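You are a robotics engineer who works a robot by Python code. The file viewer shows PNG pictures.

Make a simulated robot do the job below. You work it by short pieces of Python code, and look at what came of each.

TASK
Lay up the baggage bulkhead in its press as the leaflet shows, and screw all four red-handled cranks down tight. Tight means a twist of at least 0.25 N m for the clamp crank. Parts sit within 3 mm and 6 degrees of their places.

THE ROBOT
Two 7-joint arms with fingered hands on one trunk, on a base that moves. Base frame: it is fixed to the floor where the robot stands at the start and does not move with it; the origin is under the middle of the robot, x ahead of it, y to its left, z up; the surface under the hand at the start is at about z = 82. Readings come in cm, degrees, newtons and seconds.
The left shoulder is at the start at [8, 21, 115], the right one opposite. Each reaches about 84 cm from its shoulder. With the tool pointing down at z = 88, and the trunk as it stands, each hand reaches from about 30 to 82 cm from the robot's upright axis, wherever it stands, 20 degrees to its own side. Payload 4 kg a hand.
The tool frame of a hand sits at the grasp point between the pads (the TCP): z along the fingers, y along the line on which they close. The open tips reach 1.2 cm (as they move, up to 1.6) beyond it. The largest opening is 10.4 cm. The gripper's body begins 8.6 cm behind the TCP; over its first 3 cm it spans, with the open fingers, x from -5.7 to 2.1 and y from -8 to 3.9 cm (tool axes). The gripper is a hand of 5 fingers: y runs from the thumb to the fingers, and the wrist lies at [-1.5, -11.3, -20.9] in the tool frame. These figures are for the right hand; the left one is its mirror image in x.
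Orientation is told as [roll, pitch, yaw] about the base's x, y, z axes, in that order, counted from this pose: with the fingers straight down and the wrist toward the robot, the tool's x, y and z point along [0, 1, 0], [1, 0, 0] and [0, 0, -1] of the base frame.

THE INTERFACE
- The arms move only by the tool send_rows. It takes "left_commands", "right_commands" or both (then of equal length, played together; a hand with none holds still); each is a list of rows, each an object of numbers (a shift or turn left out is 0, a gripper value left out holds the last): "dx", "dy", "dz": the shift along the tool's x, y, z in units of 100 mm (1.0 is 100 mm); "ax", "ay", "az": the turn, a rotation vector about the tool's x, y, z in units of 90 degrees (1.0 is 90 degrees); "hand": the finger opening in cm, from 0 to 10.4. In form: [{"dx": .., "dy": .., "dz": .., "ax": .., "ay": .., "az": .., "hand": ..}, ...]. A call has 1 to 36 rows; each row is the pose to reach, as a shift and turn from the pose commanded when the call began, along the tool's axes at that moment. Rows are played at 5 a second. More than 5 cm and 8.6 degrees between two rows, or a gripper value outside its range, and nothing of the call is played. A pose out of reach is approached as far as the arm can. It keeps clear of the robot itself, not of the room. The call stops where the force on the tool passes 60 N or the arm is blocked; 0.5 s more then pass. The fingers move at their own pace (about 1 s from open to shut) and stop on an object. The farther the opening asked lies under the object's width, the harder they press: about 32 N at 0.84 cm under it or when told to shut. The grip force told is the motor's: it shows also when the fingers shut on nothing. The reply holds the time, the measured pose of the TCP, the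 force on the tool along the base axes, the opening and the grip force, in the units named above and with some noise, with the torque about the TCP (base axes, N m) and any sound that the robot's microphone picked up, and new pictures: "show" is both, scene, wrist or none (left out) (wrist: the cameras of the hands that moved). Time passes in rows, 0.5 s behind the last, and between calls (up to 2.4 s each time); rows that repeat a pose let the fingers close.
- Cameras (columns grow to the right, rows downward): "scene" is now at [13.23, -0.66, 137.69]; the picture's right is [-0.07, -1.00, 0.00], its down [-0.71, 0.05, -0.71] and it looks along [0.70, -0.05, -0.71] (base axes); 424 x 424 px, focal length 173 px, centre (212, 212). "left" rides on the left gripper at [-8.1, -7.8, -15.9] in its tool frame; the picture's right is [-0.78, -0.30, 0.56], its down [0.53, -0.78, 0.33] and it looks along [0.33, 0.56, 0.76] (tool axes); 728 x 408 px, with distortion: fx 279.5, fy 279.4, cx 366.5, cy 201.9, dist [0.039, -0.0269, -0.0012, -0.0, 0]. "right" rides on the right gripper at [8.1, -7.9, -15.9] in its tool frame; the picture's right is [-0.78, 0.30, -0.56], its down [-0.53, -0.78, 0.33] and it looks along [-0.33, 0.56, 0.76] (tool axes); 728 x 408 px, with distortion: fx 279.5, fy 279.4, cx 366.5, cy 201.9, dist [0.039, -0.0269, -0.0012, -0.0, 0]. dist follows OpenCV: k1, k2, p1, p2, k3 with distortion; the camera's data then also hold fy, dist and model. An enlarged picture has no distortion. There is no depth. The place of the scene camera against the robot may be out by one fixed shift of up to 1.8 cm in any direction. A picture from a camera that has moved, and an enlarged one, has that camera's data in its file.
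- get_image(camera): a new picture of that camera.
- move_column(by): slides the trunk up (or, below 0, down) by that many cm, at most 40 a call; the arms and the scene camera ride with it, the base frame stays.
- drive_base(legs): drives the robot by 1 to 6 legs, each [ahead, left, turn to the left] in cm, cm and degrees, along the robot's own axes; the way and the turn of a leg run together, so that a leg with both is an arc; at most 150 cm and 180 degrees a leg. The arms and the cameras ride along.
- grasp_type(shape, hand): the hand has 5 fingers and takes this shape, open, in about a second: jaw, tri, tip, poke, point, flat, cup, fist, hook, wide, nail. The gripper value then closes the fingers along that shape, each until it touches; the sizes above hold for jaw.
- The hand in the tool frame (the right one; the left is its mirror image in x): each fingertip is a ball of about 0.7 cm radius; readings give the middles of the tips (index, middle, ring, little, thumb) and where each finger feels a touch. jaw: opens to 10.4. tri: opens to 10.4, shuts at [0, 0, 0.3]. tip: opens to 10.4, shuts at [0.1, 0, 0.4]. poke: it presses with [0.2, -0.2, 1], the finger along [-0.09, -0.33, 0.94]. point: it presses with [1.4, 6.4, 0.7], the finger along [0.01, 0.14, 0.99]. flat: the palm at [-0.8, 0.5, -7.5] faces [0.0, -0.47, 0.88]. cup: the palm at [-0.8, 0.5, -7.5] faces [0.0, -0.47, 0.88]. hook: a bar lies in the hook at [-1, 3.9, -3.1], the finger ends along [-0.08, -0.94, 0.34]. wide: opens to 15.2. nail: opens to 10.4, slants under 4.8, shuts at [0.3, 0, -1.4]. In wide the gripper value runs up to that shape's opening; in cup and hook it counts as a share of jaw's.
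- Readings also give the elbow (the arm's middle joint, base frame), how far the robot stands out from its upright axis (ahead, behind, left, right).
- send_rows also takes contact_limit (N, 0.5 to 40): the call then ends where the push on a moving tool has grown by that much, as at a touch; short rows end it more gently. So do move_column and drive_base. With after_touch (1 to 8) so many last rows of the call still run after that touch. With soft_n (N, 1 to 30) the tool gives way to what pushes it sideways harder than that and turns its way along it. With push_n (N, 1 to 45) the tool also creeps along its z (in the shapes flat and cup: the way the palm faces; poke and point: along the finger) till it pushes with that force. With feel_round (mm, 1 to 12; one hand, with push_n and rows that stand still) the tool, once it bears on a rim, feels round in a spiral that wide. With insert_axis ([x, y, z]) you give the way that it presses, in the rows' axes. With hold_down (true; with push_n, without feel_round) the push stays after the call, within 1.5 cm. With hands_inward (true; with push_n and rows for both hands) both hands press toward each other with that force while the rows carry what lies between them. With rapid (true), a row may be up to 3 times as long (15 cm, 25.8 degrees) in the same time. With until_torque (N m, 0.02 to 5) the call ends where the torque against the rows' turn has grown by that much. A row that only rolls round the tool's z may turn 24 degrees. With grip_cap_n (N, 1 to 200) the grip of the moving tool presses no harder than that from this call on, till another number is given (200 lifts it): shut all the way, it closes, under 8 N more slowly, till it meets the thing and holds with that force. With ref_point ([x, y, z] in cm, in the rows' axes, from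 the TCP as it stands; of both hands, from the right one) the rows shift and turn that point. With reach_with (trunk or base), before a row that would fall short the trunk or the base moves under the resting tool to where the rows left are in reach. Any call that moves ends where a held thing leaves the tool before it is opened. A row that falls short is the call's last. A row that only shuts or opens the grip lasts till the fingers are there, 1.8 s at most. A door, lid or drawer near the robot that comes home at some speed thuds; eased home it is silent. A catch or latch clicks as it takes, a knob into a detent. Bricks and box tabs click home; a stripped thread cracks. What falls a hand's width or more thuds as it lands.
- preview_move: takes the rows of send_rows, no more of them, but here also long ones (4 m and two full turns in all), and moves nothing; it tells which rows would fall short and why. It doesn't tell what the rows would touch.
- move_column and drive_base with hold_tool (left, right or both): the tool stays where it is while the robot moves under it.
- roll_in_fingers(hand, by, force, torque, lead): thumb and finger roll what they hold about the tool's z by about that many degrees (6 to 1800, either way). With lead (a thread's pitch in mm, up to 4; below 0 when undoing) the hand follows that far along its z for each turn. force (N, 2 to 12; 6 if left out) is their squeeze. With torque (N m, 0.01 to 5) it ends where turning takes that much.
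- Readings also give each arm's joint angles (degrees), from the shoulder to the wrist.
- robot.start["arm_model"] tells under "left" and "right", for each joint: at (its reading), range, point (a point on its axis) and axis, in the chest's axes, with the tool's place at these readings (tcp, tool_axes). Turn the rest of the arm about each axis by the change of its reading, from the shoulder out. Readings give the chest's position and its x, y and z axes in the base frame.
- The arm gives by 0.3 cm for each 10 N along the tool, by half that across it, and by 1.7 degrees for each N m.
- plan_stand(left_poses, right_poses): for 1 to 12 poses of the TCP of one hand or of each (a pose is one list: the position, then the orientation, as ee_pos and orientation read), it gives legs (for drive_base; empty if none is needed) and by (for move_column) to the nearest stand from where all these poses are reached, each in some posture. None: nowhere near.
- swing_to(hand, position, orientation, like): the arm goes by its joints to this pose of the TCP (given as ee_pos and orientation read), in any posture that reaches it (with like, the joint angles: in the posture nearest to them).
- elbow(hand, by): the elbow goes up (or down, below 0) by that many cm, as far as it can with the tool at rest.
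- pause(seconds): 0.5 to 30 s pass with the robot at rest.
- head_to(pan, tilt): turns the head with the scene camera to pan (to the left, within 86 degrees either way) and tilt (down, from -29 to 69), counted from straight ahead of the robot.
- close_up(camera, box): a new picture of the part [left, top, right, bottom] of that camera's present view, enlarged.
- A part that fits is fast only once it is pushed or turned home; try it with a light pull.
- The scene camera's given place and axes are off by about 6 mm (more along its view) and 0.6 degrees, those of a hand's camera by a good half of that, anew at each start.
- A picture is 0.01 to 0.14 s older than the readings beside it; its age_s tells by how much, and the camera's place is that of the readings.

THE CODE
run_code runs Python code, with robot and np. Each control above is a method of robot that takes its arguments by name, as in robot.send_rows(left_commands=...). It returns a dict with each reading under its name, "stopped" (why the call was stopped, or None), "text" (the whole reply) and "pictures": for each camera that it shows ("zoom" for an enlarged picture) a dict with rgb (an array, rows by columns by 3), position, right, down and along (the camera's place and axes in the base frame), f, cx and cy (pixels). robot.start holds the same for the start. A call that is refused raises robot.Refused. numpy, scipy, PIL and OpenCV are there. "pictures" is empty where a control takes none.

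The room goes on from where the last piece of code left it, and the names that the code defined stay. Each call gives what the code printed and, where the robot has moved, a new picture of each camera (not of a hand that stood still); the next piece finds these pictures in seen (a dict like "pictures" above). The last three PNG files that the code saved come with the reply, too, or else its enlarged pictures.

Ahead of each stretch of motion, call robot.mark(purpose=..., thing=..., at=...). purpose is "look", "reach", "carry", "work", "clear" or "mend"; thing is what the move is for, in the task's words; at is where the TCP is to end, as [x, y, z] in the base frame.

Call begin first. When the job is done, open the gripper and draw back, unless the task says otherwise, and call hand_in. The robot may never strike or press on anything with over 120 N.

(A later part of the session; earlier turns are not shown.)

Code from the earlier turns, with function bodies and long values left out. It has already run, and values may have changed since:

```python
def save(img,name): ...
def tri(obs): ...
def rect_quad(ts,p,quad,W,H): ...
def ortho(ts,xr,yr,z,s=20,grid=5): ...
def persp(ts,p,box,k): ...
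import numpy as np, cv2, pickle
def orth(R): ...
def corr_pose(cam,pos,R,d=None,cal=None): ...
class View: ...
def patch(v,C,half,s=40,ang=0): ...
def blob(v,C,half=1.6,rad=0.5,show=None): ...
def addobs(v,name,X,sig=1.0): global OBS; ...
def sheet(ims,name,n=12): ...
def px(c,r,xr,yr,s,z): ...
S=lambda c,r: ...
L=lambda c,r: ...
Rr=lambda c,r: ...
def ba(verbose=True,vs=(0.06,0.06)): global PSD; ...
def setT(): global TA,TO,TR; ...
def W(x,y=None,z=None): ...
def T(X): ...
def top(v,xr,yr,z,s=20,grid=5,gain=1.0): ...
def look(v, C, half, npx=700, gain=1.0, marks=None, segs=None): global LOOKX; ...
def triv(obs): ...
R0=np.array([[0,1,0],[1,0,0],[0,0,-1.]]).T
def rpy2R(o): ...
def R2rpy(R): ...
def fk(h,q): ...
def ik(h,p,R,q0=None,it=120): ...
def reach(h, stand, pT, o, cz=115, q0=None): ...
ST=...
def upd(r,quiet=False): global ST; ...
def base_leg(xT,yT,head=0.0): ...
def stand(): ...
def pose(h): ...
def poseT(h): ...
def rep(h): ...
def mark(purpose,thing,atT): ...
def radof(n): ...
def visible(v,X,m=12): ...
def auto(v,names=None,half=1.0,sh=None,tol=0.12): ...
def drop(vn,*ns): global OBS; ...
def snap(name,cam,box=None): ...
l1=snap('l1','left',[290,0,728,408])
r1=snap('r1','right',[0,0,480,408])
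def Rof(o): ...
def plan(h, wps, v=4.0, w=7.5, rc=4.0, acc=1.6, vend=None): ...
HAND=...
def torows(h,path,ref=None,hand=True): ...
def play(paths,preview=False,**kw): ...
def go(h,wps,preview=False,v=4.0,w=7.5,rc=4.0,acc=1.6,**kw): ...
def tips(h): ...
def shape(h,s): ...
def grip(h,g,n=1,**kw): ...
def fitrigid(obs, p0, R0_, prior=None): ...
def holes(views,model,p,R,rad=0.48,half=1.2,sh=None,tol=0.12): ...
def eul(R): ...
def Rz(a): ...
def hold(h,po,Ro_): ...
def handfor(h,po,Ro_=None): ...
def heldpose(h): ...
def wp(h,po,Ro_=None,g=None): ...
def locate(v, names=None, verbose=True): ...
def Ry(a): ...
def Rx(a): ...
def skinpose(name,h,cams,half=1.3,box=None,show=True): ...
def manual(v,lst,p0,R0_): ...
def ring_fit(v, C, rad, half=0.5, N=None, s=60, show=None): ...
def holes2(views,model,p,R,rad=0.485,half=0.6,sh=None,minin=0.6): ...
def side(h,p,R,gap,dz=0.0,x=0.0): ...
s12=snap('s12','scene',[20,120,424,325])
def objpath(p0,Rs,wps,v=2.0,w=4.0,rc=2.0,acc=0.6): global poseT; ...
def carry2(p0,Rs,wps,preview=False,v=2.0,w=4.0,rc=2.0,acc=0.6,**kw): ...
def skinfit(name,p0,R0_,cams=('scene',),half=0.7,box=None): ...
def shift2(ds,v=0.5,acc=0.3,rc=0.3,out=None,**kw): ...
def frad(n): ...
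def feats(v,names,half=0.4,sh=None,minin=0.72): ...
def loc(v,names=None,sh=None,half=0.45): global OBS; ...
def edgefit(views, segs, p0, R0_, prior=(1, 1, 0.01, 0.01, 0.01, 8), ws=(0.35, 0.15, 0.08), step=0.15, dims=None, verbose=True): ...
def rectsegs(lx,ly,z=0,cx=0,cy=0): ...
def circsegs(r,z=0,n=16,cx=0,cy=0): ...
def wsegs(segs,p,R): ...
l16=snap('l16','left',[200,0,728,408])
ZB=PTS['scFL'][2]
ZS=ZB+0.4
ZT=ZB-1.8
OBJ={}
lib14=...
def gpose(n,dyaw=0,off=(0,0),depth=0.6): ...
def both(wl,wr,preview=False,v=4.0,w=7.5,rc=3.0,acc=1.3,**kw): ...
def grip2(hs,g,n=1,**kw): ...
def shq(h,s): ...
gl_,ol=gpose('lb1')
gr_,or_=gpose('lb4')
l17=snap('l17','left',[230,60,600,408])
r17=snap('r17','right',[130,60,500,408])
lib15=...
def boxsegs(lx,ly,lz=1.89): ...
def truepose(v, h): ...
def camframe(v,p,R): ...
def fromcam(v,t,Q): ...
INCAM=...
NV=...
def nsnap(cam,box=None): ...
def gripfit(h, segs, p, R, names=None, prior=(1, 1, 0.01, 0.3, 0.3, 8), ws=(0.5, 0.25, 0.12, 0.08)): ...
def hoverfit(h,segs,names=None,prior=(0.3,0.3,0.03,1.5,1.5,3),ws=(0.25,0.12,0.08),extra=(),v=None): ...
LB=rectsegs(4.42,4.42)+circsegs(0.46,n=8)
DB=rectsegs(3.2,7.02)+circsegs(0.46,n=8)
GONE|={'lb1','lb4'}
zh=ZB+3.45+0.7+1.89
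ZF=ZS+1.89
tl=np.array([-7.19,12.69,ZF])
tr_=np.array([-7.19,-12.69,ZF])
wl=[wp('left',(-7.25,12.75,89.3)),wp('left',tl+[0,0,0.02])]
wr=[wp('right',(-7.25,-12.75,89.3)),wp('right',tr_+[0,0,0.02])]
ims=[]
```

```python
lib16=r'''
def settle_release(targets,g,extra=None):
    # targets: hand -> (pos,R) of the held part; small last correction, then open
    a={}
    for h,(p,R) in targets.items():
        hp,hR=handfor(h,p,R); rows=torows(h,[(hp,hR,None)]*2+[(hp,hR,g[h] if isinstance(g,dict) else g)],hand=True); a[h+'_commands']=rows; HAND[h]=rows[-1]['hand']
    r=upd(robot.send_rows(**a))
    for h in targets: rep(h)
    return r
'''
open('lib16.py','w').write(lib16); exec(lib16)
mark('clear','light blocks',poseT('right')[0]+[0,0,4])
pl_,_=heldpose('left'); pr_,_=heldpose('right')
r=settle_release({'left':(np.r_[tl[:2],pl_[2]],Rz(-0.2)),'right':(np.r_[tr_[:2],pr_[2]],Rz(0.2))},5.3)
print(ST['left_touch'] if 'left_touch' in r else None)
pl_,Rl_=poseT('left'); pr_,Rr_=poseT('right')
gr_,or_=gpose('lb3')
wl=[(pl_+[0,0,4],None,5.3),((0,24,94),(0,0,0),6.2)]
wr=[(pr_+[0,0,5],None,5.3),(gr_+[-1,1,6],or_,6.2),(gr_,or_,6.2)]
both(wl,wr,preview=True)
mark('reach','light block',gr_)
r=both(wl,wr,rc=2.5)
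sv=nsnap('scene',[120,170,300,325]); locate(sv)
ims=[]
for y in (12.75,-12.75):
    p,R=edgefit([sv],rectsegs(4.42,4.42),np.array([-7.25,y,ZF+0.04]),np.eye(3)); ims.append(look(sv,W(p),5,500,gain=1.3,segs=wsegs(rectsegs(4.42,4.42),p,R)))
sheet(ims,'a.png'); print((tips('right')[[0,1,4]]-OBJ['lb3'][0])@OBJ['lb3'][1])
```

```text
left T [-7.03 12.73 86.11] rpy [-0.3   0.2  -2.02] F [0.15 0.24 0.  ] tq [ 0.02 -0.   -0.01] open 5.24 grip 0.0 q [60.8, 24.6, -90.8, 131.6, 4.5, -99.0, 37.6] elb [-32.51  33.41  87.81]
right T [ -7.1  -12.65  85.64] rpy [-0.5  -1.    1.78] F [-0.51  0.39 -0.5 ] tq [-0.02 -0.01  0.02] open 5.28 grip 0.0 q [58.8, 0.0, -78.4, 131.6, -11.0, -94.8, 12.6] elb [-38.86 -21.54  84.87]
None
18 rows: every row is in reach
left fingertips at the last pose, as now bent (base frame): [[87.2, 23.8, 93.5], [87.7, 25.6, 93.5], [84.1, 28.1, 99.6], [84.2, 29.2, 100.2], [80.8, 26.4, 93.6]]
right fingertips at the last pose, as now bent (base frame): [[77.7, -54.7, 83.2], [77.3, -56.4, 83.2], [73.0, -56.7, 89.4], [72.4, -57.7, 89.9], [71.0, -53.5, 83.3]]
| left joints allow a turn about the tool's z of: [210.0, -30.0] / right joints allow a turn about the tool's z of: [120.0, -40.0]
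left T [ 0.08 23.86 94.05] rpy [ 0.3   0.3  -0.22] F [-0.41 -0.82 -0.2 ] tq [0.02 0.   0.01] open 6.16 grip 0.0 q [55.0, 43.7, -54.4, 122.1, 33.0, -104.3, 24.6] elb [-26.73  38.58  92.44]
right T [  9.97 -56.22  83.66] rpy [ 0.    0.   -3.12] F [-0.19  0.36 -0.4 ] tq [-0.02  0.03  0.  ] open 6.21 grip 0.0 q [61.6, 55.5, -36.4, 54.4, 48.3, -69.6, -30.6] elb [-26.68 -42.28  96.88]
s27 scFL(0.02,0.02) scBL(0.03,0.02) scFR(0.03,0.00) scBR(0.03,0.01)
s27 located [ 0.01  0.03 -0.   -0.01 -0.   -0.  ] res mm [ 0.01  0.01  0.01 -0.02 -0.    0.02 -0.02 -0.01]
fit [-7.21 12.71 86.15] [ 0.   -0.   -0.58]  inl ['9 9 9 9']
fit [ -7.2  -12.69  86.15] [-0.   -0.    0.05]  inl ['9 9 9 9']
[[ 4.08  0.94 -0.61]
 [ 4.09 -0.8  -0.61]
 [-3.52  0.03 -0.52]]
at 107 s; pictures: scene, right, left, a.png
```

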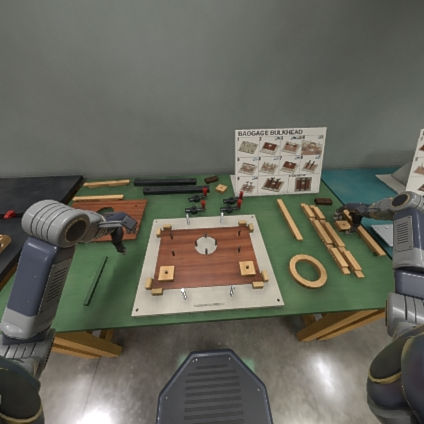

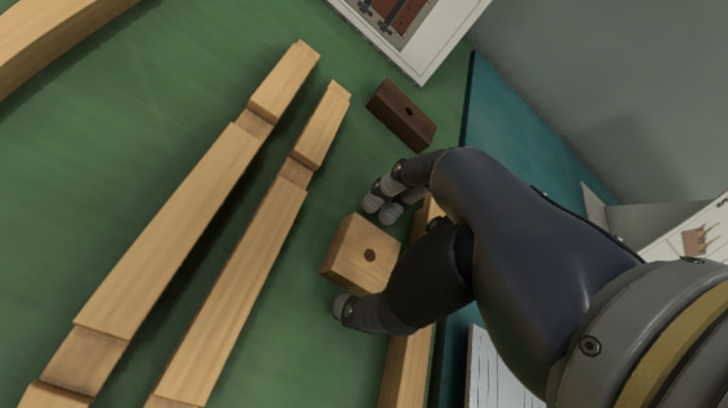

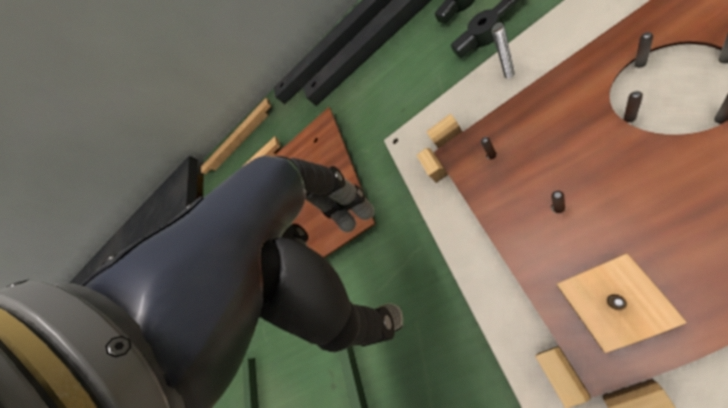

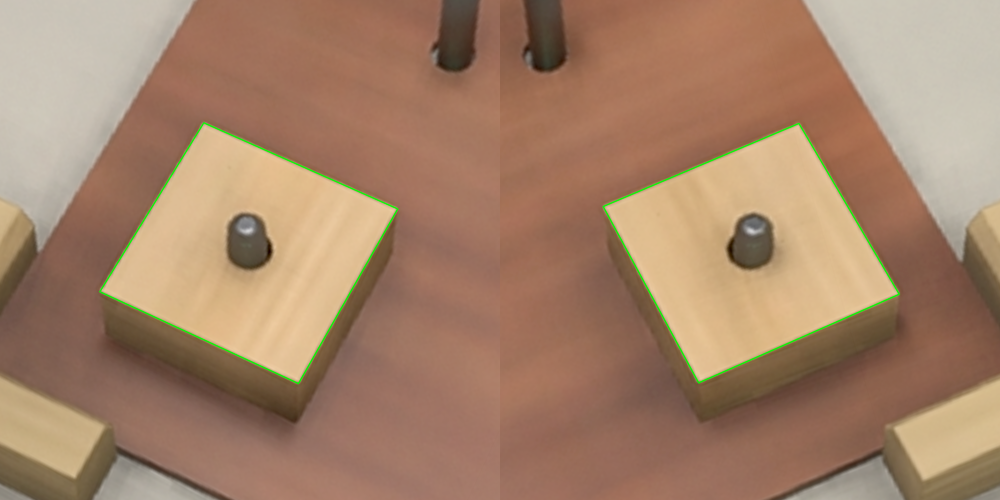

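```python
ZF=86.14
def close_at(h,g,o,cap,hand=0.0):
    rows=torows(h,[(np.array(g,float),Rof(o),None)]); rows=rows+[dict(rows[0],hand=hand)]
    r=upd(robot.send_rows(**{h+'_commands':rows},grip_cap_n=cap)); HAND[h]=hand; rep(h); print('  tips',[ST[h+'_fingertips'][i] for i in (0,1,4)],'touch',ST.get(h+'_touch'))
gr_,or_=gpose('lb3',off=(0,0.25))
mark('carry','light block',(7.25,-12.5,86))
close_at('right',gr_,or_,8)
GONE|={'lb3'}
v,p,R=gripfit('right',LB,*OBJ['lb3']); ims=[look(v,W(p),5,500,gain=1.3,segs=wsegs(LB,p,R))]
wr=[wp('right',np.r_[p[:2],zh+1.0],R),wp('right',(7.25,-12.75,zh+1.5)),wp('right',(7.25,-12.75,zh))]
r=both(None,wr)
v,p,R=hoverfit('right',LB); ims.append(look(v,W(p)-[0,0,1.5],6,500,gain=1.3,segs=wsegs(LB,p,R)))
sheet(ims,'a.png',2)
```

```text
right T [  9.71 -55.83  83.61] rpy [ 0.1   0.   -3.12] F [-0.48 -0.12  0.8 ] tq [ 0.   -0.01  0.02] open 3.92 grip 8.4 q [62.2, 54.9, -36.9, 55.7, 48.3, -69.9, -30.1] elb [-27.19 -42.34  96.45]
  tips [[0.91, 2.49, 0.41], [-0.91, 2.49, 0.44], [-0.04, -2.91, 0.33]] touch [[0.88, 2.01, 0.38], [-0.91, 2.0, 0.3], None, None, [-0.01, -2.4, 0.33]]
r28 loc [-0.04  0.18  0.05  0.05  0.02 -0.  ] db1:0.1
fit [  9.62 -56.15  83.91] [-1.21  0.74 -4.06]  inl ['9 5 5 9 9 9 9 9 9 9 9 9']
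| right joints allow a turn about the tool's z of: [40.0, -200.0]
right T [  7.51 -12.39  89.61] rpy [ 1.4  -0.6   0.68] F [ 0.32 -0.44  0.5 ] tq [-0.03  0.    0.05] open 3.94 grip 8.1 q [29.6, 42.5, -54.6, 104.9, 18.3, -93.8, 34.7] elb [-21.09 -31.69  92.21]
r29 loc [-0.09  0.11 -0.06  0.01  0.1   0.07] scBR:0.3 lb2:0.2 ck1:0.3 ck2:0.1 ck3:0.2 ck4:0.3 db2:0.4 pMR:0.4 qF:0.2 qB:0.3 qL:0.7 qR:1.0 sBR:0.5
fit [  7.27 -12.64  89.93] [-0.15  0.2  -0.06]  inl ['8 3 6 9 9 9 9 9 9 9 9 9']
   slip [-0.02  0.03  0.02] [-0.19  0.07  0.15]
at 112 s; pictures: scene, right, a.png
```

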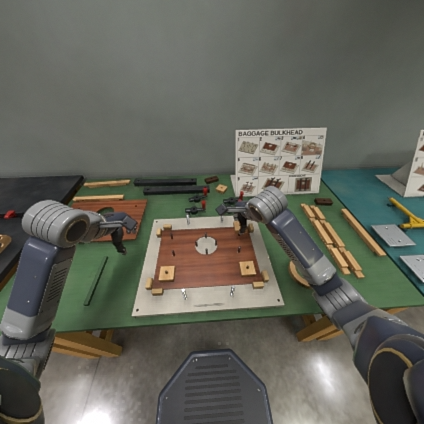

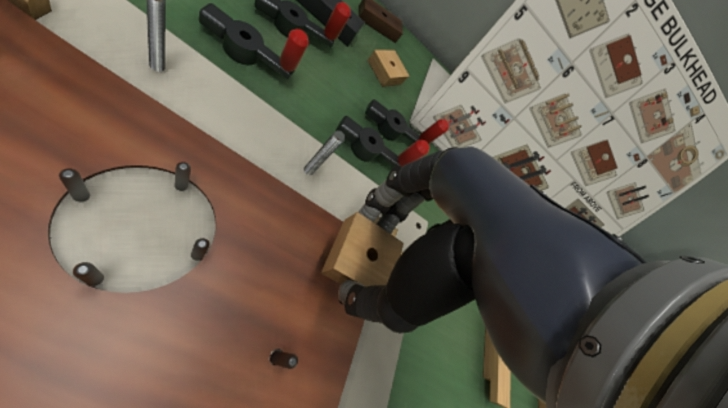

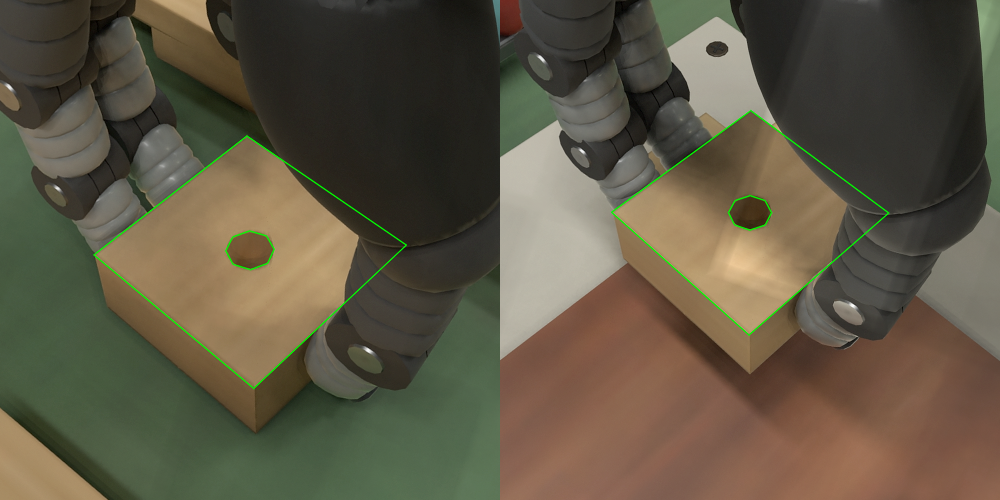

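```python
def lower(h,tgt,segs,Rt=None,zmid=None,v=0.5,lim=4,half=6):
    p,R=heldpose(h); tgt=np.array(tgt,float)
    w=[wp(h,np.r_[tgt[:2],p[2]-0.5 if zmid is None else zmid],Rt),wp(h,tgt,Rt)]
    r=go(h,w,v=v,acc=0.3,rc=0.3,contact_limit=lim)
    vv,p,R=hoverfit(h,segs); save(look(vv,W(p)-[0,0,0.5],half,700,gain=1.3,segs=wsegs(segs,p,R)),'a.png')
    return vv,p,R
tr_=np.array([7.19,-12.69,ZF])
mark('carry','light block',tr_)
v,p,R=lower('right',tr_,rectsegs(4.42,4.42))
```

```text
| right joints allow a turn about the tool's z of: [50.0, -200.0]
right T [  7.25 -12.41  85.71] rpy [ 1.4  -0.7   0.78] F [ 0.53 -0.48 -0.3 ] tq [ 0.03 -0.04  0.  ] open 3.88 grip 7.7 q [32.9, 37.1, -58.6, 103.5, 14.7, -87.7, 33.6] elb [-23.4  -31.7   90.46]
r30 loc [-0.09  0.11 -0.19  0.07 -0.05  0.05] scBR:0.5 lb2:0.3 ck3:0.2 ck4:0.4 pMR:1.5 qF:1.3 qB:1.0 qL:1.2 qR:1.8 sBR:0.8
fit [  7.18 -12.76  86.14] [ 0.38  0.31 -0.24]  inl ['8 5 6 9']
   slip [ 0.02 -0.03 -0.01] [ 0.55  0.21 -0.21]
at 115 s; pictures: scene, right, a.png
```

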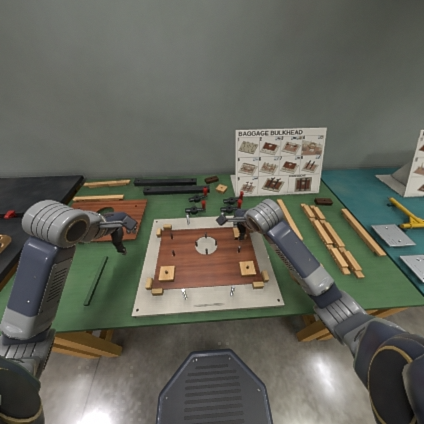

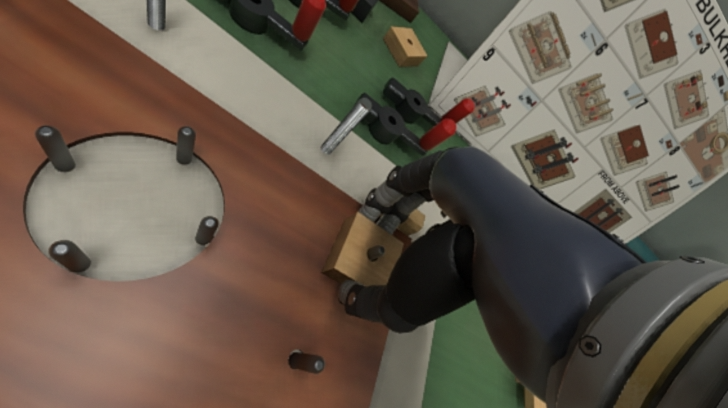

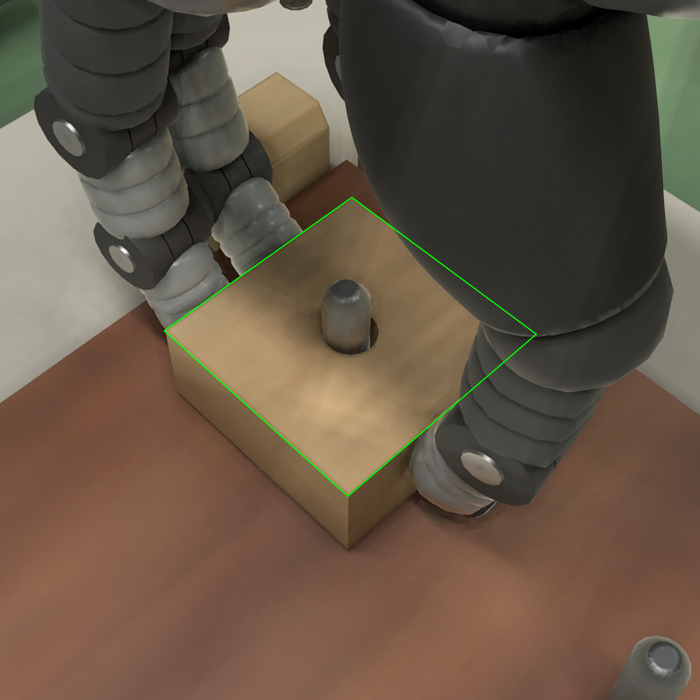

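```python
mark('clear','light block',poseT('right')[0]+[0,0,9])
p,_=heldpose('right')
r=settle_release({'right':(np.r_[tr_[:2],p[2]],Rz(0.1))},5.2)
pr_,_=poseT('right')
r=both([((6,20,96),(0,0,-15),6.2)],[(pr_+[0,0,4.5],None,5.2),((8,-19,96),(0,0,5),4.7)])
sv=nsnap('scene',[120,110,345,325]); locate(sv)
p,R=edgefit([sv],rectsegs(4.42,4.42),np.array([7.25,-12.75,ZF]),np.eye(3))
a=look(s12,W(35,-35,97),(30,22),1000); Xs=LOOKX
save(a,'a.png')
b=look(l16,W(40,-12,88),(16,12),700); 
save(np.hstack([look(r1,W(38,-15,95),(16,20),600),look(l1,W(38,-15,88),(16,20),600)]),'b.png')
```

```text
right T [  7.23 -12.49  85.81] rpy [ 1.2  -1.4   1.28] F [-2.18  1.31  1.9 ] tq [-0.04 -0.11  0.01] open 5.2 grip 0.1 q [33.2, 36.7, -59.0, 103.8, 14.4, -87.1, 33.1] elb [-23.42 -31.41  90.23]
| left joints allow a turn about the tool's z of: [180.0, -150.0] / right joints allow a turn about the tool's z of: [150.0, -180.0]
left T [ 5.89 20.14 95.97] rpy [  0.    -0.1  -14.62] F [0.19 0.05 0.6 ] tq [-0.03 -0.01  0.03] open 6.16 grip 0.2 q [45.1, 53.1, -50.9, 108.5, 43.3, -96.7, 16.7] elb [-21.14  38.72  96.14]
right T [  8.18 -18.87  95.93] rpy [-0.3   0.3   4.68] F [ 1.14 -0.44  0.  ] tq [-0.03  0.03  0.01] open 4.7 grip 0.0 q [35.6, 52.7, -46.6, 104.1, 32.4, -99.9, 23.7] elb [-19.11 -35.46  95.86]
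s31 scFL(0.01,0.02) scBL(0.01,0.01) scFR(0.01,0.01) scBR(0.01,0.01)
s31 located [ 0.02  0.01 -0.   -0.    0.01 -0.  ] res mm [ 0.02 -0.01 -0.   -0.01  0.02  0.02 -0.03  0.  ]
fit [  6.88 -12.64  86.51] [ 0.   -0.    0.25]  inl ['9 9 9 9']
at 119 s; pictures: scene, right, left, a.png, b.png
```

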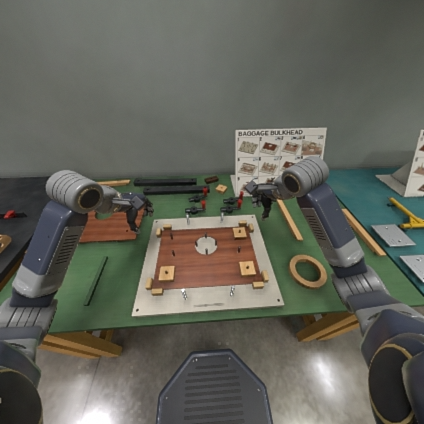

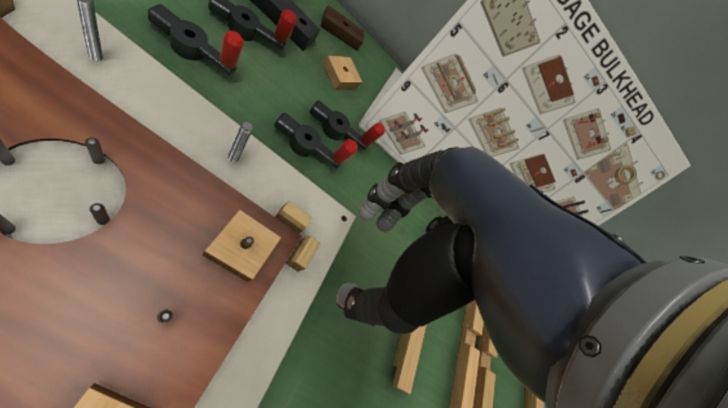

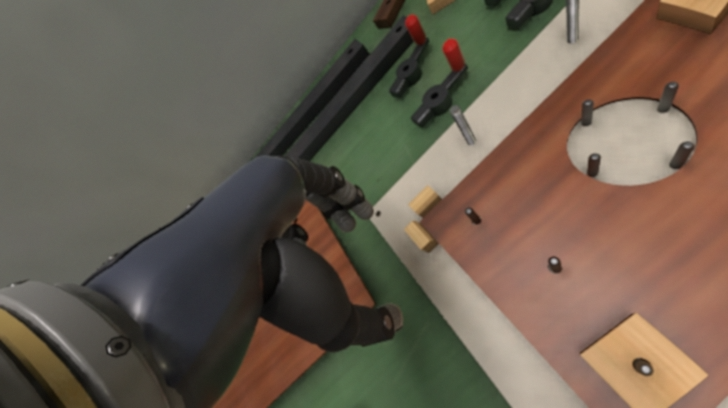

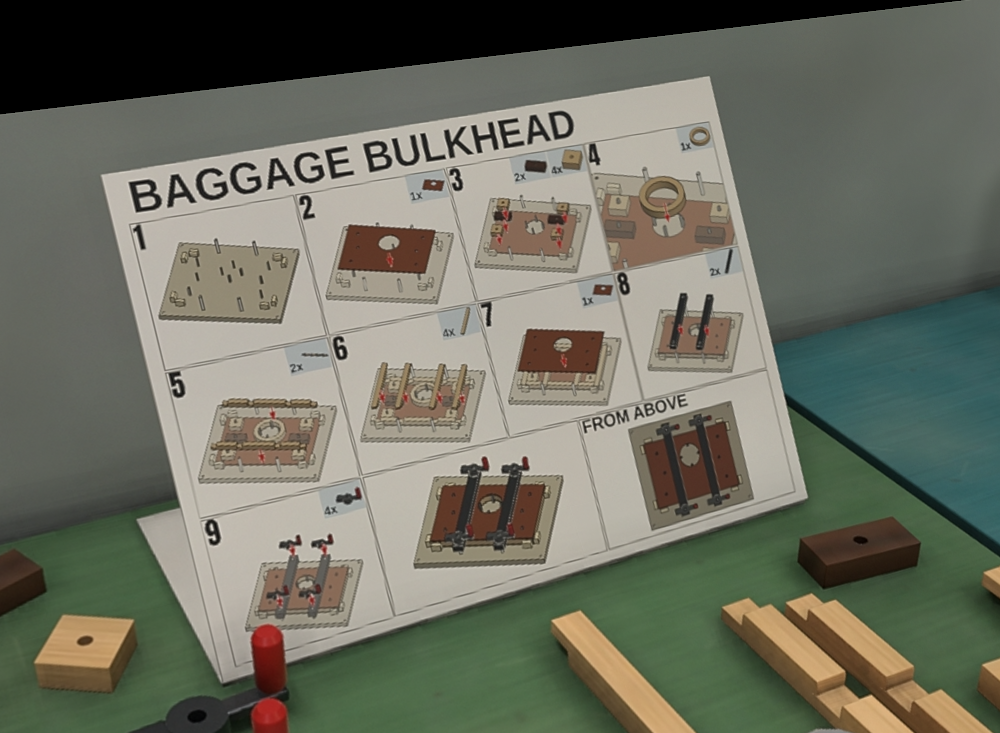

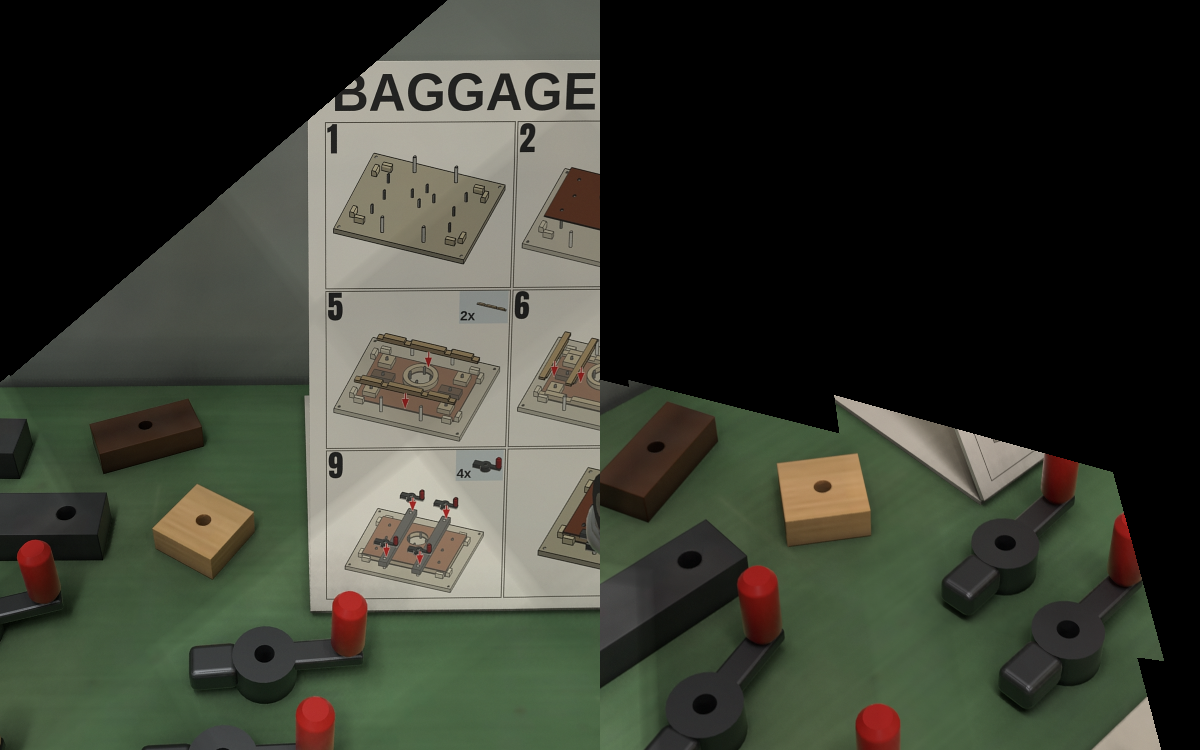

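```python
src=open('lib13.py').read()
src=src.replace("return np.concatenate([((P-c)*n2).sum(1)*wt/(w*0.2) for c,n2,wt in meas]+[x[:6]/prior,x[6:]/0.3])",
 "e=np.concatenate([((P-c)*n2).sum(1)*wt/(w*0.2) for c,n2,wt in meas]); return np.concatenate([np.sign(e)*np.sqrt(np.log1p(e*e)),x[:6]/prior,x[6:]/0.3])")
src=src.replace("x=least_squares(f,x,loss='cauchy',f_scale=1.0,x_scale","x=least_squares(f,x,x_scale")
i=src.index('def edgefit'); open('lib13b.py','w').write(src[i:]); exec(src[i:])
rv=nsnap('right'); loc(rv)
p,R=edgefit([sv,rv],rectsegs(4.42,4.42),np.array([7.25,-12.75,ZF]),np.eye(3),prior=(1,1,0.3,2,2,8))
look(s12,W(35,-35,97),(30,22),1000)
def onplaneT(v,X,axis,val):
    c=T(v.pose()[0]); d=T(X)-c; return c+d*(val-c[axis])/d[axis]
bl=onplaneT(s12,LOOKX(221,683),2,ZT+0.2); br=onplaneT(s12,LOOKX(807,498),2,ZT+0.2); print(bl,br,onplaneT(s12,LOOKX(137,519),2,ZT+0.2))
print(onplaneT(s12,LOOKX(102,175),1,bl[1]),onplaneT(s12,LOOKX(710,77),1,br[1]))
print('wall',onplaneT(s12,LOOKX(70,528),2,ZT))
def chk(h,st,p,Rm,cz=115):
    q,e=ik(h,np.array(p,float)-[st[0]+0.35,st[1],cz],Rm,ST[h+'_joint angles']); _,_,pts,_=fk(h,q); o=np.array([st[0]+0.35,st[1],cz])
    cam=np.array(p)+Rm@np.array([8.1 if h=='right' else -8.1,-7.85,-15.9])
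    print(h,'err %.2f'%e,'q',np.round(q),'elb',pts[3]+o,'wrist',pts[5]+o,'cam',cam)
g,o=gpose('db2')
for roll in (0,-12): chk('right',(-30.5,3),g,Rz(o[2])@Rx(roll)@R0)
chk('right',(-30.5,8),g,Rz(o[2])@Ry(-5)@Rx(-12)@R0)
g,o=gpose('lb2'); chk('left',(-30.5,3),g,Rof(o)); chk('left',(-30.5,6),g,Rof(o))
```

```text
r32 loc [0.05 0.1  0.02 0.1  0.03 0.06] scBR:0.4 lb2:0.4 ck1:0.3 ck2:0.3 ck3:0.4 ck4:0.7 db2:0.6 br1b:0.4 pBR:0.7 pMR:0.7 qR:0.3 sBR:1.6
fit [  7.21 -12.75  86.06] [-0.36 -0.49  0.26]  inl ['9 9 9 9', '9 9 9 9']
[ 32.4  -15.49  82.21] [ 32.38 -57.82  82.21] [ 51.3  -15.58  82.21]
[ 46.64 -15.49 108.62] [ 47.32 -57.82 108.32]
wall [ 52.61 -11.31  82.01]
right err 0.33 q [ -7.  79. -40.   2.  51. -45. -19.] elb [  6.61 -15.73 107.87] wrist [ 35.96 -10.14 104.52] cam [36.09  0.11 99.53]
right err 0.02 q [ -8.  76. -48.  10.  39. -45.  -7.] elb [  6.26 -15.41 106.68] wrist [ 34.74  -6.04 104.4 ] cam [34.93  3.01 97.5 ]
right err 0.00 q [  5.  69. -50.  28.  37. -45.  -5.] elb [  4.77 -16.7  102.93] wrist [ 33.12  -6.69 103.34] cam [33.83  2.58 96.76]
left err 0.01 q [-19.  74. -51.  19.  49. -49.   0.] elb [  4.91  16.27 105.43] wrist [ 29.09  -1.6  104.56] cam [ 26.72 -11.53  99.54]
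left err 0.01 q [-28.  79. -49.   2.  51. -44.  -5.] elb [  3.97  14.57 108.09] wrist [ 29.09  -1.6  104.56] cam [ 26.72 -11.53  99.54]
at 119 s; pictures: 1309_zoom.png, 1310_zoom.png, 1311_zoom.png
```

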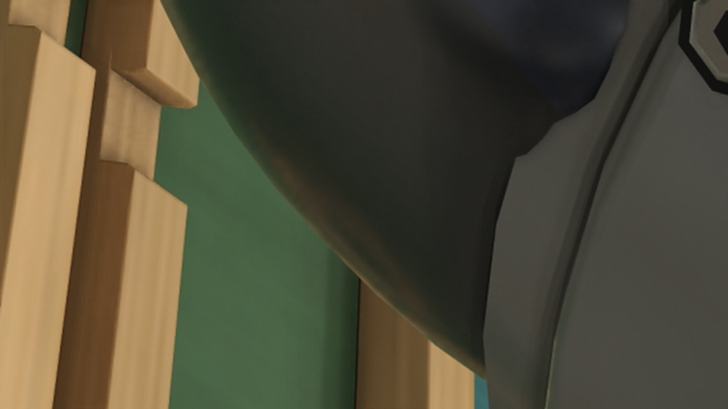

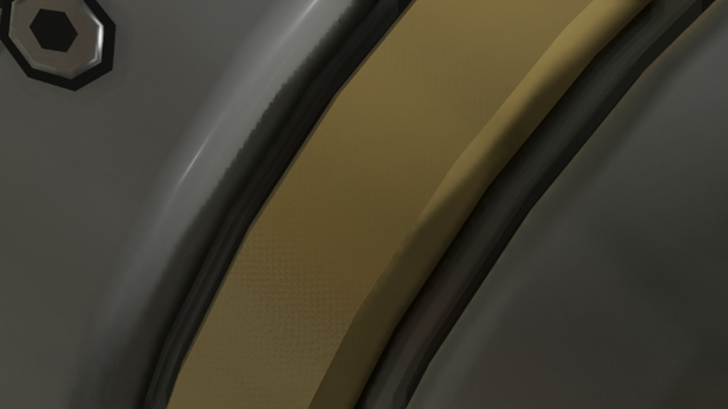

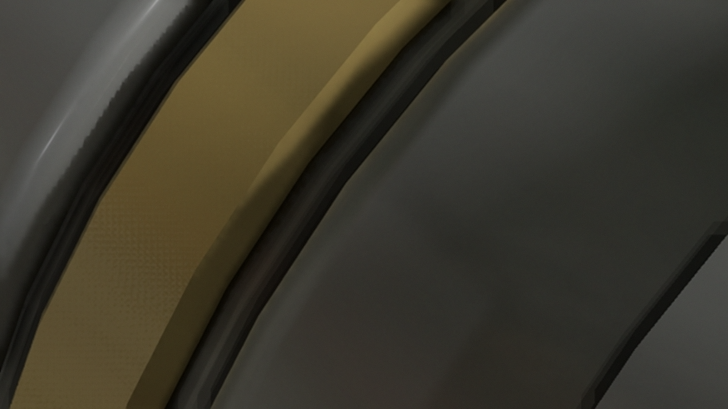

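```python
g,o=gpose('db2'); Rg=Rz(o[2])@Ry(-7)@R0; chk('right',(-31,3),g,Rg)
g2,o2=gpose('lb2'); chk('left',(-31,3),g2,Rz(o2[2])@Ry(-4)@R0)
mark('reach','dark block',g)
r=upd(robot.drive_base(legs=[base_leg(-31,3)])); print(stand(),r['stopped']); rep('left'); rep('right')
w=[(g+[-3,-1.2,7],Rg,4.7),(g+[-0.1,0,2.5],Rg,4.7),(g,Rg,4.7)]
go('right',w,preview=True)
```

```text
right err 0.01 q [ -1.  72. -42.  17.  50. -41. -14.] elb [  5.07 -18.8  104.31] wrist [ 34.09 -11.02 103.01] cam [34.34 -0.59 98.45]
left err 0.00 q [-16.  71. -52.  25.  47. -46.   3.] elb [  4.3   17.83 104.08] wrist [ 27.9   -0.81 103.72] cam [ 25.81 -10.93  98.95]
[-30.82   2.54  -0.02] None
left T [20.01 22.8  95.83] rpy [ -0.1   -0.1  -14.42] F [-0.34  0.12 -0.5 ] tq [0.   0.02 0.  ] open 6.16 grip 0.0 q [45.1, 53.1, -51.0, 108.5, 43.1, -96.5, 16.6] elb [-7.19 41.49 96.25]
right T [ 22.45 -16.15  95.87] rpy [-0.2   0.3   4.98] F [-0.48 -0.12  0.2 ] tq [-0.01  0.01  0.02] open 4.7 grip 0.2 q [35.6, 52.7, -46.6, 104.1, 32.4, -99.9, 23.7] elb [ -5.01 -32.53  95.59]
12 rows: every row is in reach
right fingertips at the last pose, as now bent (base frame): [[125.0, -12.0, 83.7], [125.3, -13.8, 83.7], [121.1, -15.9, 89.2], [121.0, -17.1, 89.8], [119.0, -13.7, 83.0]]
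at 121 s; pictures: scene, right, left
```

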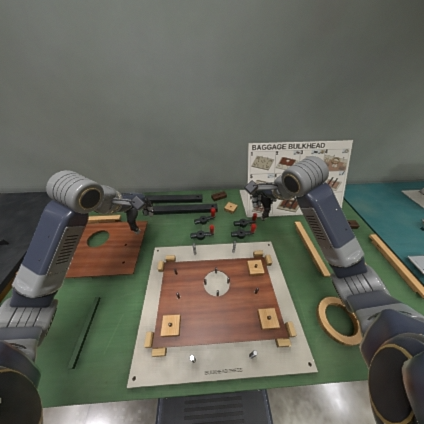

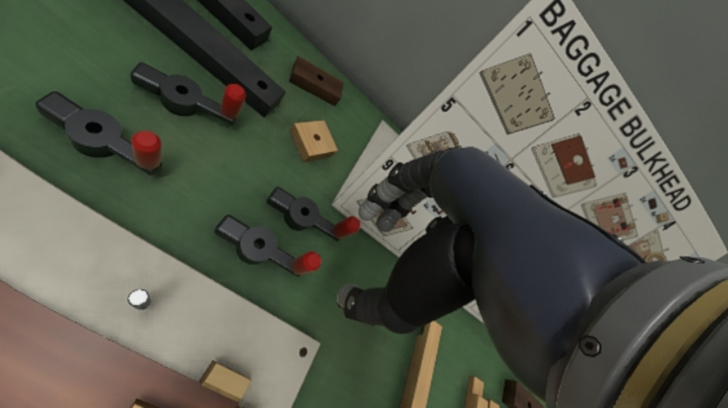

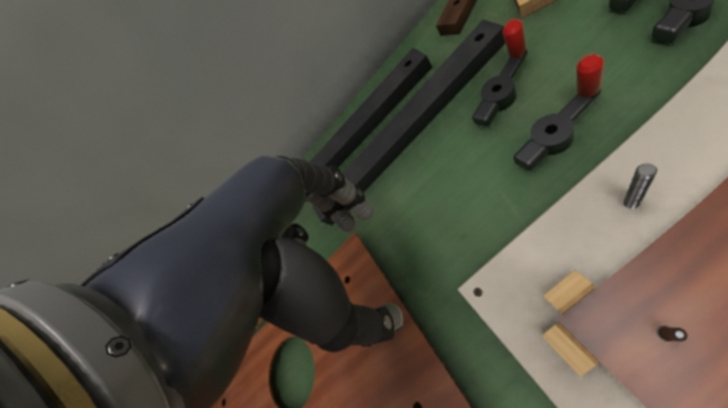

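```python
sN=nsnap('scene',[60,190,345,400]); loc(sN)
rv=nsnap('right',[0,0,480,408]); loc(rv)
g=g-[0,0,0.13]
w=[((32,-7.5,94),Rz(15)@Ry(-5)@R0,4.7),(g+[-0.6,-0.2,4.5],Rg,4.7),(g,Rg,4.7)]
mark('reach','dark block',g)
r=go('right',w,rc=2.5,acc=1.0,v=3.5)
print((tips('right')[[0,1,4]]-OBJ['db2'][0])@OBJ['db2'][1])
v=nsnap('right'); loc(v); p,R=OBJ['db2']; tp,tR=truepose(v,'right'); print(tp,R2rpy(tR),g)
save(look(v,W(p),6,600,gain=1.6,segs=wsegs(DB,p,R)),'a.png')
```

```text
s33 loc [-0.    0.01  0.01  0.01  0.    0.01] scFL:0.4 scFR:0.1 B1:0.3 B2:0.3 ck1:0.1 ck2:0.0 ck3:0.0 ck4:0.3 br1b:0.2 br2b:0.2 sBR:0.2 sFL:0.2 sFR:0.4
r34 loc [-0.1   0.01 -0.05  0.02  0.04 -0.  ] scBR:0.1 lb2:0.2 ck1:0.1 ck2:0.2 ck3:0.2 ck4:0.2 db2:0.3 br1b:0.2 br2b:0.3 sBR:0.1
| right joints allow a turn about the tool's z of: [50.0, -10.0]
right T [46.32 -4.54 83.57] rpy [-0.1  -6.9  21.28] F [0.02 0.32 0.9 ] tq [0.02 0.03 0.01] open 4.7 grip 0.1 q [-0.1, 69.9, -40.7, 22.0, 45.1, -43.4, -10.6] elb [  4.76 -19.57 102.92]
[[ 2.97  0.83 -0.3 ]
 [ 3.05 -0.91 -0.3 ]
 [-3.24  0.01 -0.91]]
r35 loc [-0.09 -0.08 -0.04 -0.03  0.03  0.04] db2:0.1 br1b:0.2 br2b:0.4
[46.28 -4.4  83.58] [-0.09 -6.89 21.34] [46.38 -4.52 83.5 ]
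at 124 s; pictures: scene, right, a.png
```

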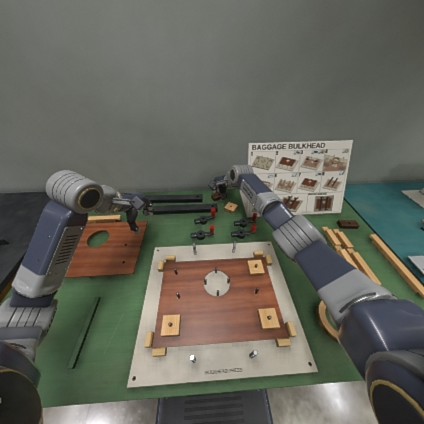

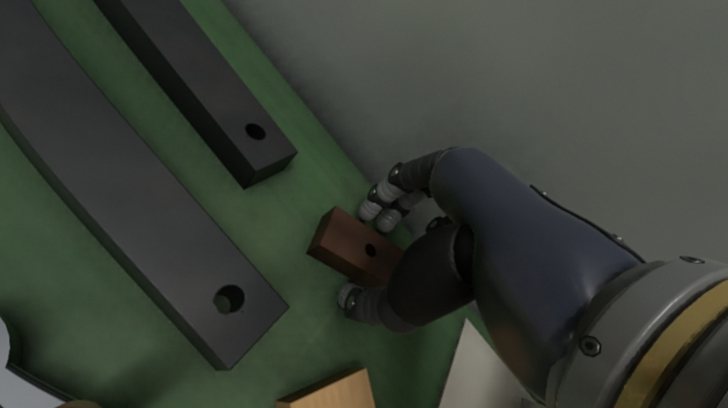

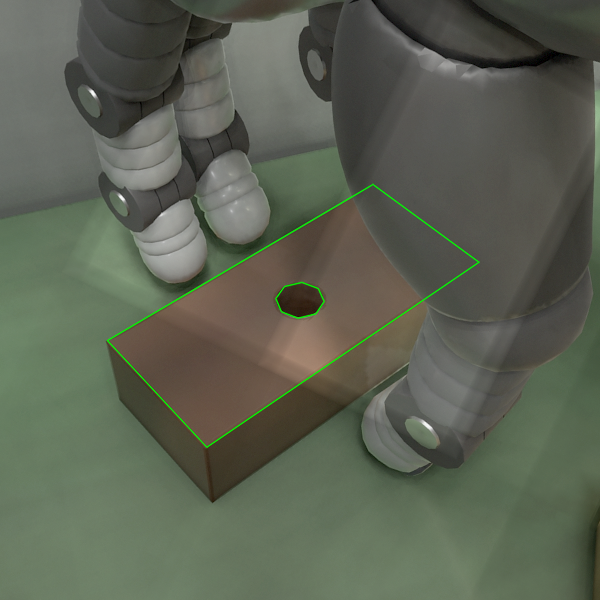

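```python
p,R=poseT('right')
mark('carry','dark block',(18,-22,95))
close_at('right',p+[0.05,-0.05,-0.15],R,8)
GONE|={'db2'}
v,p,R=gripfit('right',DB,*OBJ['db2'],prior=(1,1,0.03,1,2,8)); ims=[look(v,W(p),5,500,gain=1.5,segs=wsegs(DB,p,R))]
ph,Rh=poseT('right')
pr_=plan('right',[(ph+[-0.6,-0.2,5],None,None),((31,-8,95),Rz(12)@Ry(-5)@R0,None),((18,-21,96),Rz(5)@Ry(-4)@R0,None)],v=4,acc=1.0,rc=3)
g2,o2=gpose('lb2'); g2=g2-[0,0,0.1]; Rg2=Rz(o2[2])@Ry(-4)@R0
pl_=plan('left',[((31,0,94),Rg2,6.2),(g2+[-0.3,0.2,5],Rg2,6.2),(g2,Rg2,6.2)],v=4,acc=1.0,rc=3)
p0,R0_=poseT('left'); pl_=[(p0,R0_,6.2)]*9+pl_
n=max(len(pl_),len(pr_)); 
for k in range(0,n,2):
    a=pl_[min(k,len(pl_)-1)]; b=pr_[min(k,len(pr_)-1)]
    ca=a[0]+a[1]@np.array([-8.1,-7.8,-15.9]); cb=b[0]+b[1]@np.array([8.1,-7.8,-15.9]); print(k,a[0],b[0],'cam dist %.1f'%np.linalg.norm(ca-cb),ca,cb)
play({'left':pl_,'right':pr_},preview=True)
sheet(ims,'a.png')
```

```text
right T [46.46 -4.6  83.5 ] rpy [ 0.   -6.8  21.38] F [-1.24  0.41  2.5 ] tq [-0.01  0.05  0.02] open 2.67 grip 8.0 q [-0.3, 70.1, -40.6, 21.2, 45.3, -43.1, -11.1] elb [  4.86 -19.28 103.23]
  tips [[0.85, 1.72, 0.42], [-0.81, 1.84, 0.4], [-0.04, -2.48, 0.32]] touch [[0.95, 1.17, 0.42], [-0.91, 1.27, 0.27], None, None, [0.05, -2.11, 0.54]]
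r36 loc [-0.15 -0.05  0.05 -0.01  0.03  0.01] br1b:0.1 br2b:0.2
fit [46.1  -4.64 83.88] [-0.42 -0.26 21.82]  inl ['8 3 6 9 9 9 9 9 9 9 9 9']
0 [19.89 22.8  95.93] [46.38 -4.63 84.13] cam dist 32.5 [ 10.27  16.94 111.82] [34.46 -0.6  99.  ]
2 [19.89 22.8  95.93] [45.44 -4.88 88.02] cam dist 30.6 [ 10.27  16.94 111.82] [ 33.56  -0.78 102.9 ]
4 [19.89 22.8  95.93] [39.15 -6.25 91.43] cam dist 25.8 [ 10.27  16.94 111.82] [ 27.77  -1.29 106.44]
6 [19.89 22.8  95.93] [32.04 -7.94 94.47] cam dist 22.1 [ 10.27  16.94 111.82] [ 21.29  -2.06 109.61]
8 [19.89 22.8  95.93] [ 26.18 -12.82  95.37] cam dist 24.0 [ 10.27  16.94 111.82] [ 15.92  -6.31 110.59]
10 [20.84 20.84 95.76] [ 21.77 -17.23  95.71] cam dist 25.6 [ 10.98  15.29 111.61] [ 11.88 -10.29 110.98]
12 [23.47 15.45 95.31] [ 19.04 -19.96  95.92] cam dist 23.8 [ 12.97  10.8  111.04] [  9.39 -12.76 111.23]
14 [26.89  8.44 94.71] [ 18. -21.  96.] cam dist 20.1 [ 15.68   5.02 110.27] [  8.44 -13.71 111.32]
16 [30.32  1.46 94.06] [ 18. -21.  96.] cam dist 16.6 [ 18.55  -0.69 109.42] [  8.44 -13.71 111.32]
18 [34.22 -4.45 91.27] [ 18. -21.  96.] cam dist 16.4 [ 22.33  -6.3  106.59] [  8.44 -13.71 111.32]
20 [37.11 -8.43 88.28] [ 18. -21.  96.] cam dist 18.8 [ 25.23 -10.28 103.6 ] [  8.44 -13.71 111.32]
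22 [37.65 -9.05 84.96] [ 18. -21.  96.] cam dist 20.7 [ 25.77 -10.9  100.28] [  8.44 -13.71 111.32]
24 [37.74 -9.11 83.54] [ 18. -21.  96.] cam dist 21.6 [ 25.86 -10.96  98.86] [  8.44 -13.71 111.32]
25 rows: every row is in reach
left fingertips at the last pose, as now bent (base frame): [[114.6, -19.1, 83.4], [115.9, -17.9, 83.4], [113.8, -13.3, 88.9], [114.5, -12.4, 89.6], [110.1, -12.9, 82.9]]
right fingertips at the last pose, as now bent (base frame): [[92.4, -21.8, 95.5], [92.2, -23.5, 95.5], [89.0, -24.8, 101.8], [88.8, -25.8, 102.4], [88.1, -22.1, 95.3]]
at 126 s; pictures: scene, right, a.png
```

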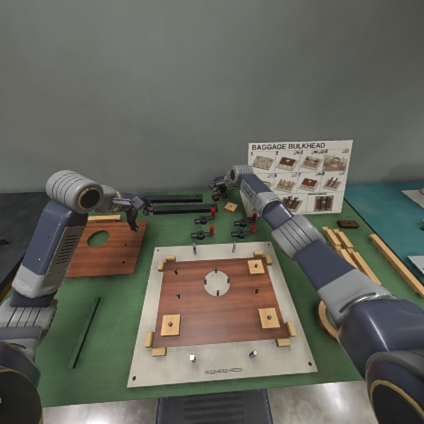

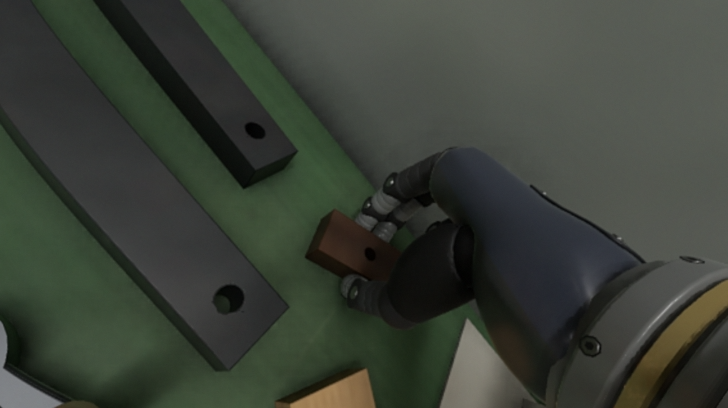

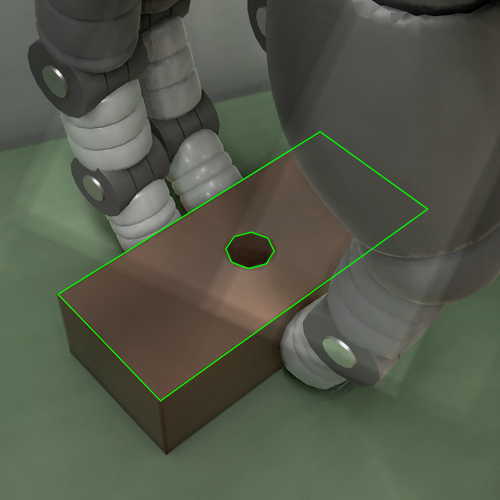

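```python
mark('reach','light block',g2)
r=play({'left':pl_,'right':[(a,b,None) for a,b,c in pr_]})
print((tips('left')[[0,1,4]]-OBJ['lb2'][0])@OBJ['lb2'][1])
v=nsnap('left'); loc(v); p,R=OBJ['lb2']; tp,tR=truepose(v,'left'); print(tp,R2rpy(tR),g2)
save(look(v,W(p),6,600,gain=1.4,segs=wsegs(LB,p,R)),'a.png')
```

```text
| left joints allow a turn about the tool's z of: [20.0, -50.0] / right joints allow a turn about the tool's z of: [40.0, -200.0]
left T [37.77 -9.33 83.53] rpy [  0.2   -3.7  -33.72] F [0.39 0.1  0.1 ] tq [-0.02 -0.01  0.01] open 6.16 grip 0.0 q [-15.3, 69.6, -50.2, 27.6, 43.6, -47.4, 3.5] elb [  4.19  18.06 103.42]
right T [ 17.9  -21.01  95.79] rpy [ 0.4  -4.4   5.08] F [-0.19 -0.46 -1.1 ] tq [ 0.03 -0.01  0.  ] open 2.56 grip 7.9 q [48.8, 43.8, -45.8, 116.5, 33.6, -99.4, 15.6] elb [-10.97 -34.11  92.38]
[[ 3.81 -1.1  -0.55]
 [ 3.84  0.67 -0.51]
 [-3.82 -0.08 -0.95]]
l37 loc [ 0.04 -0.03  0.03 -0.04 -0.03 -0.05] lb2:0.6 ck4:0.3 br1b:0.6
[37.78 -9.39 83.5 ] [  0.2   -3.7  -33.78] [37.74 -9.11 83.54]
at 132 s; pictures: scene, right, left, a.png
```

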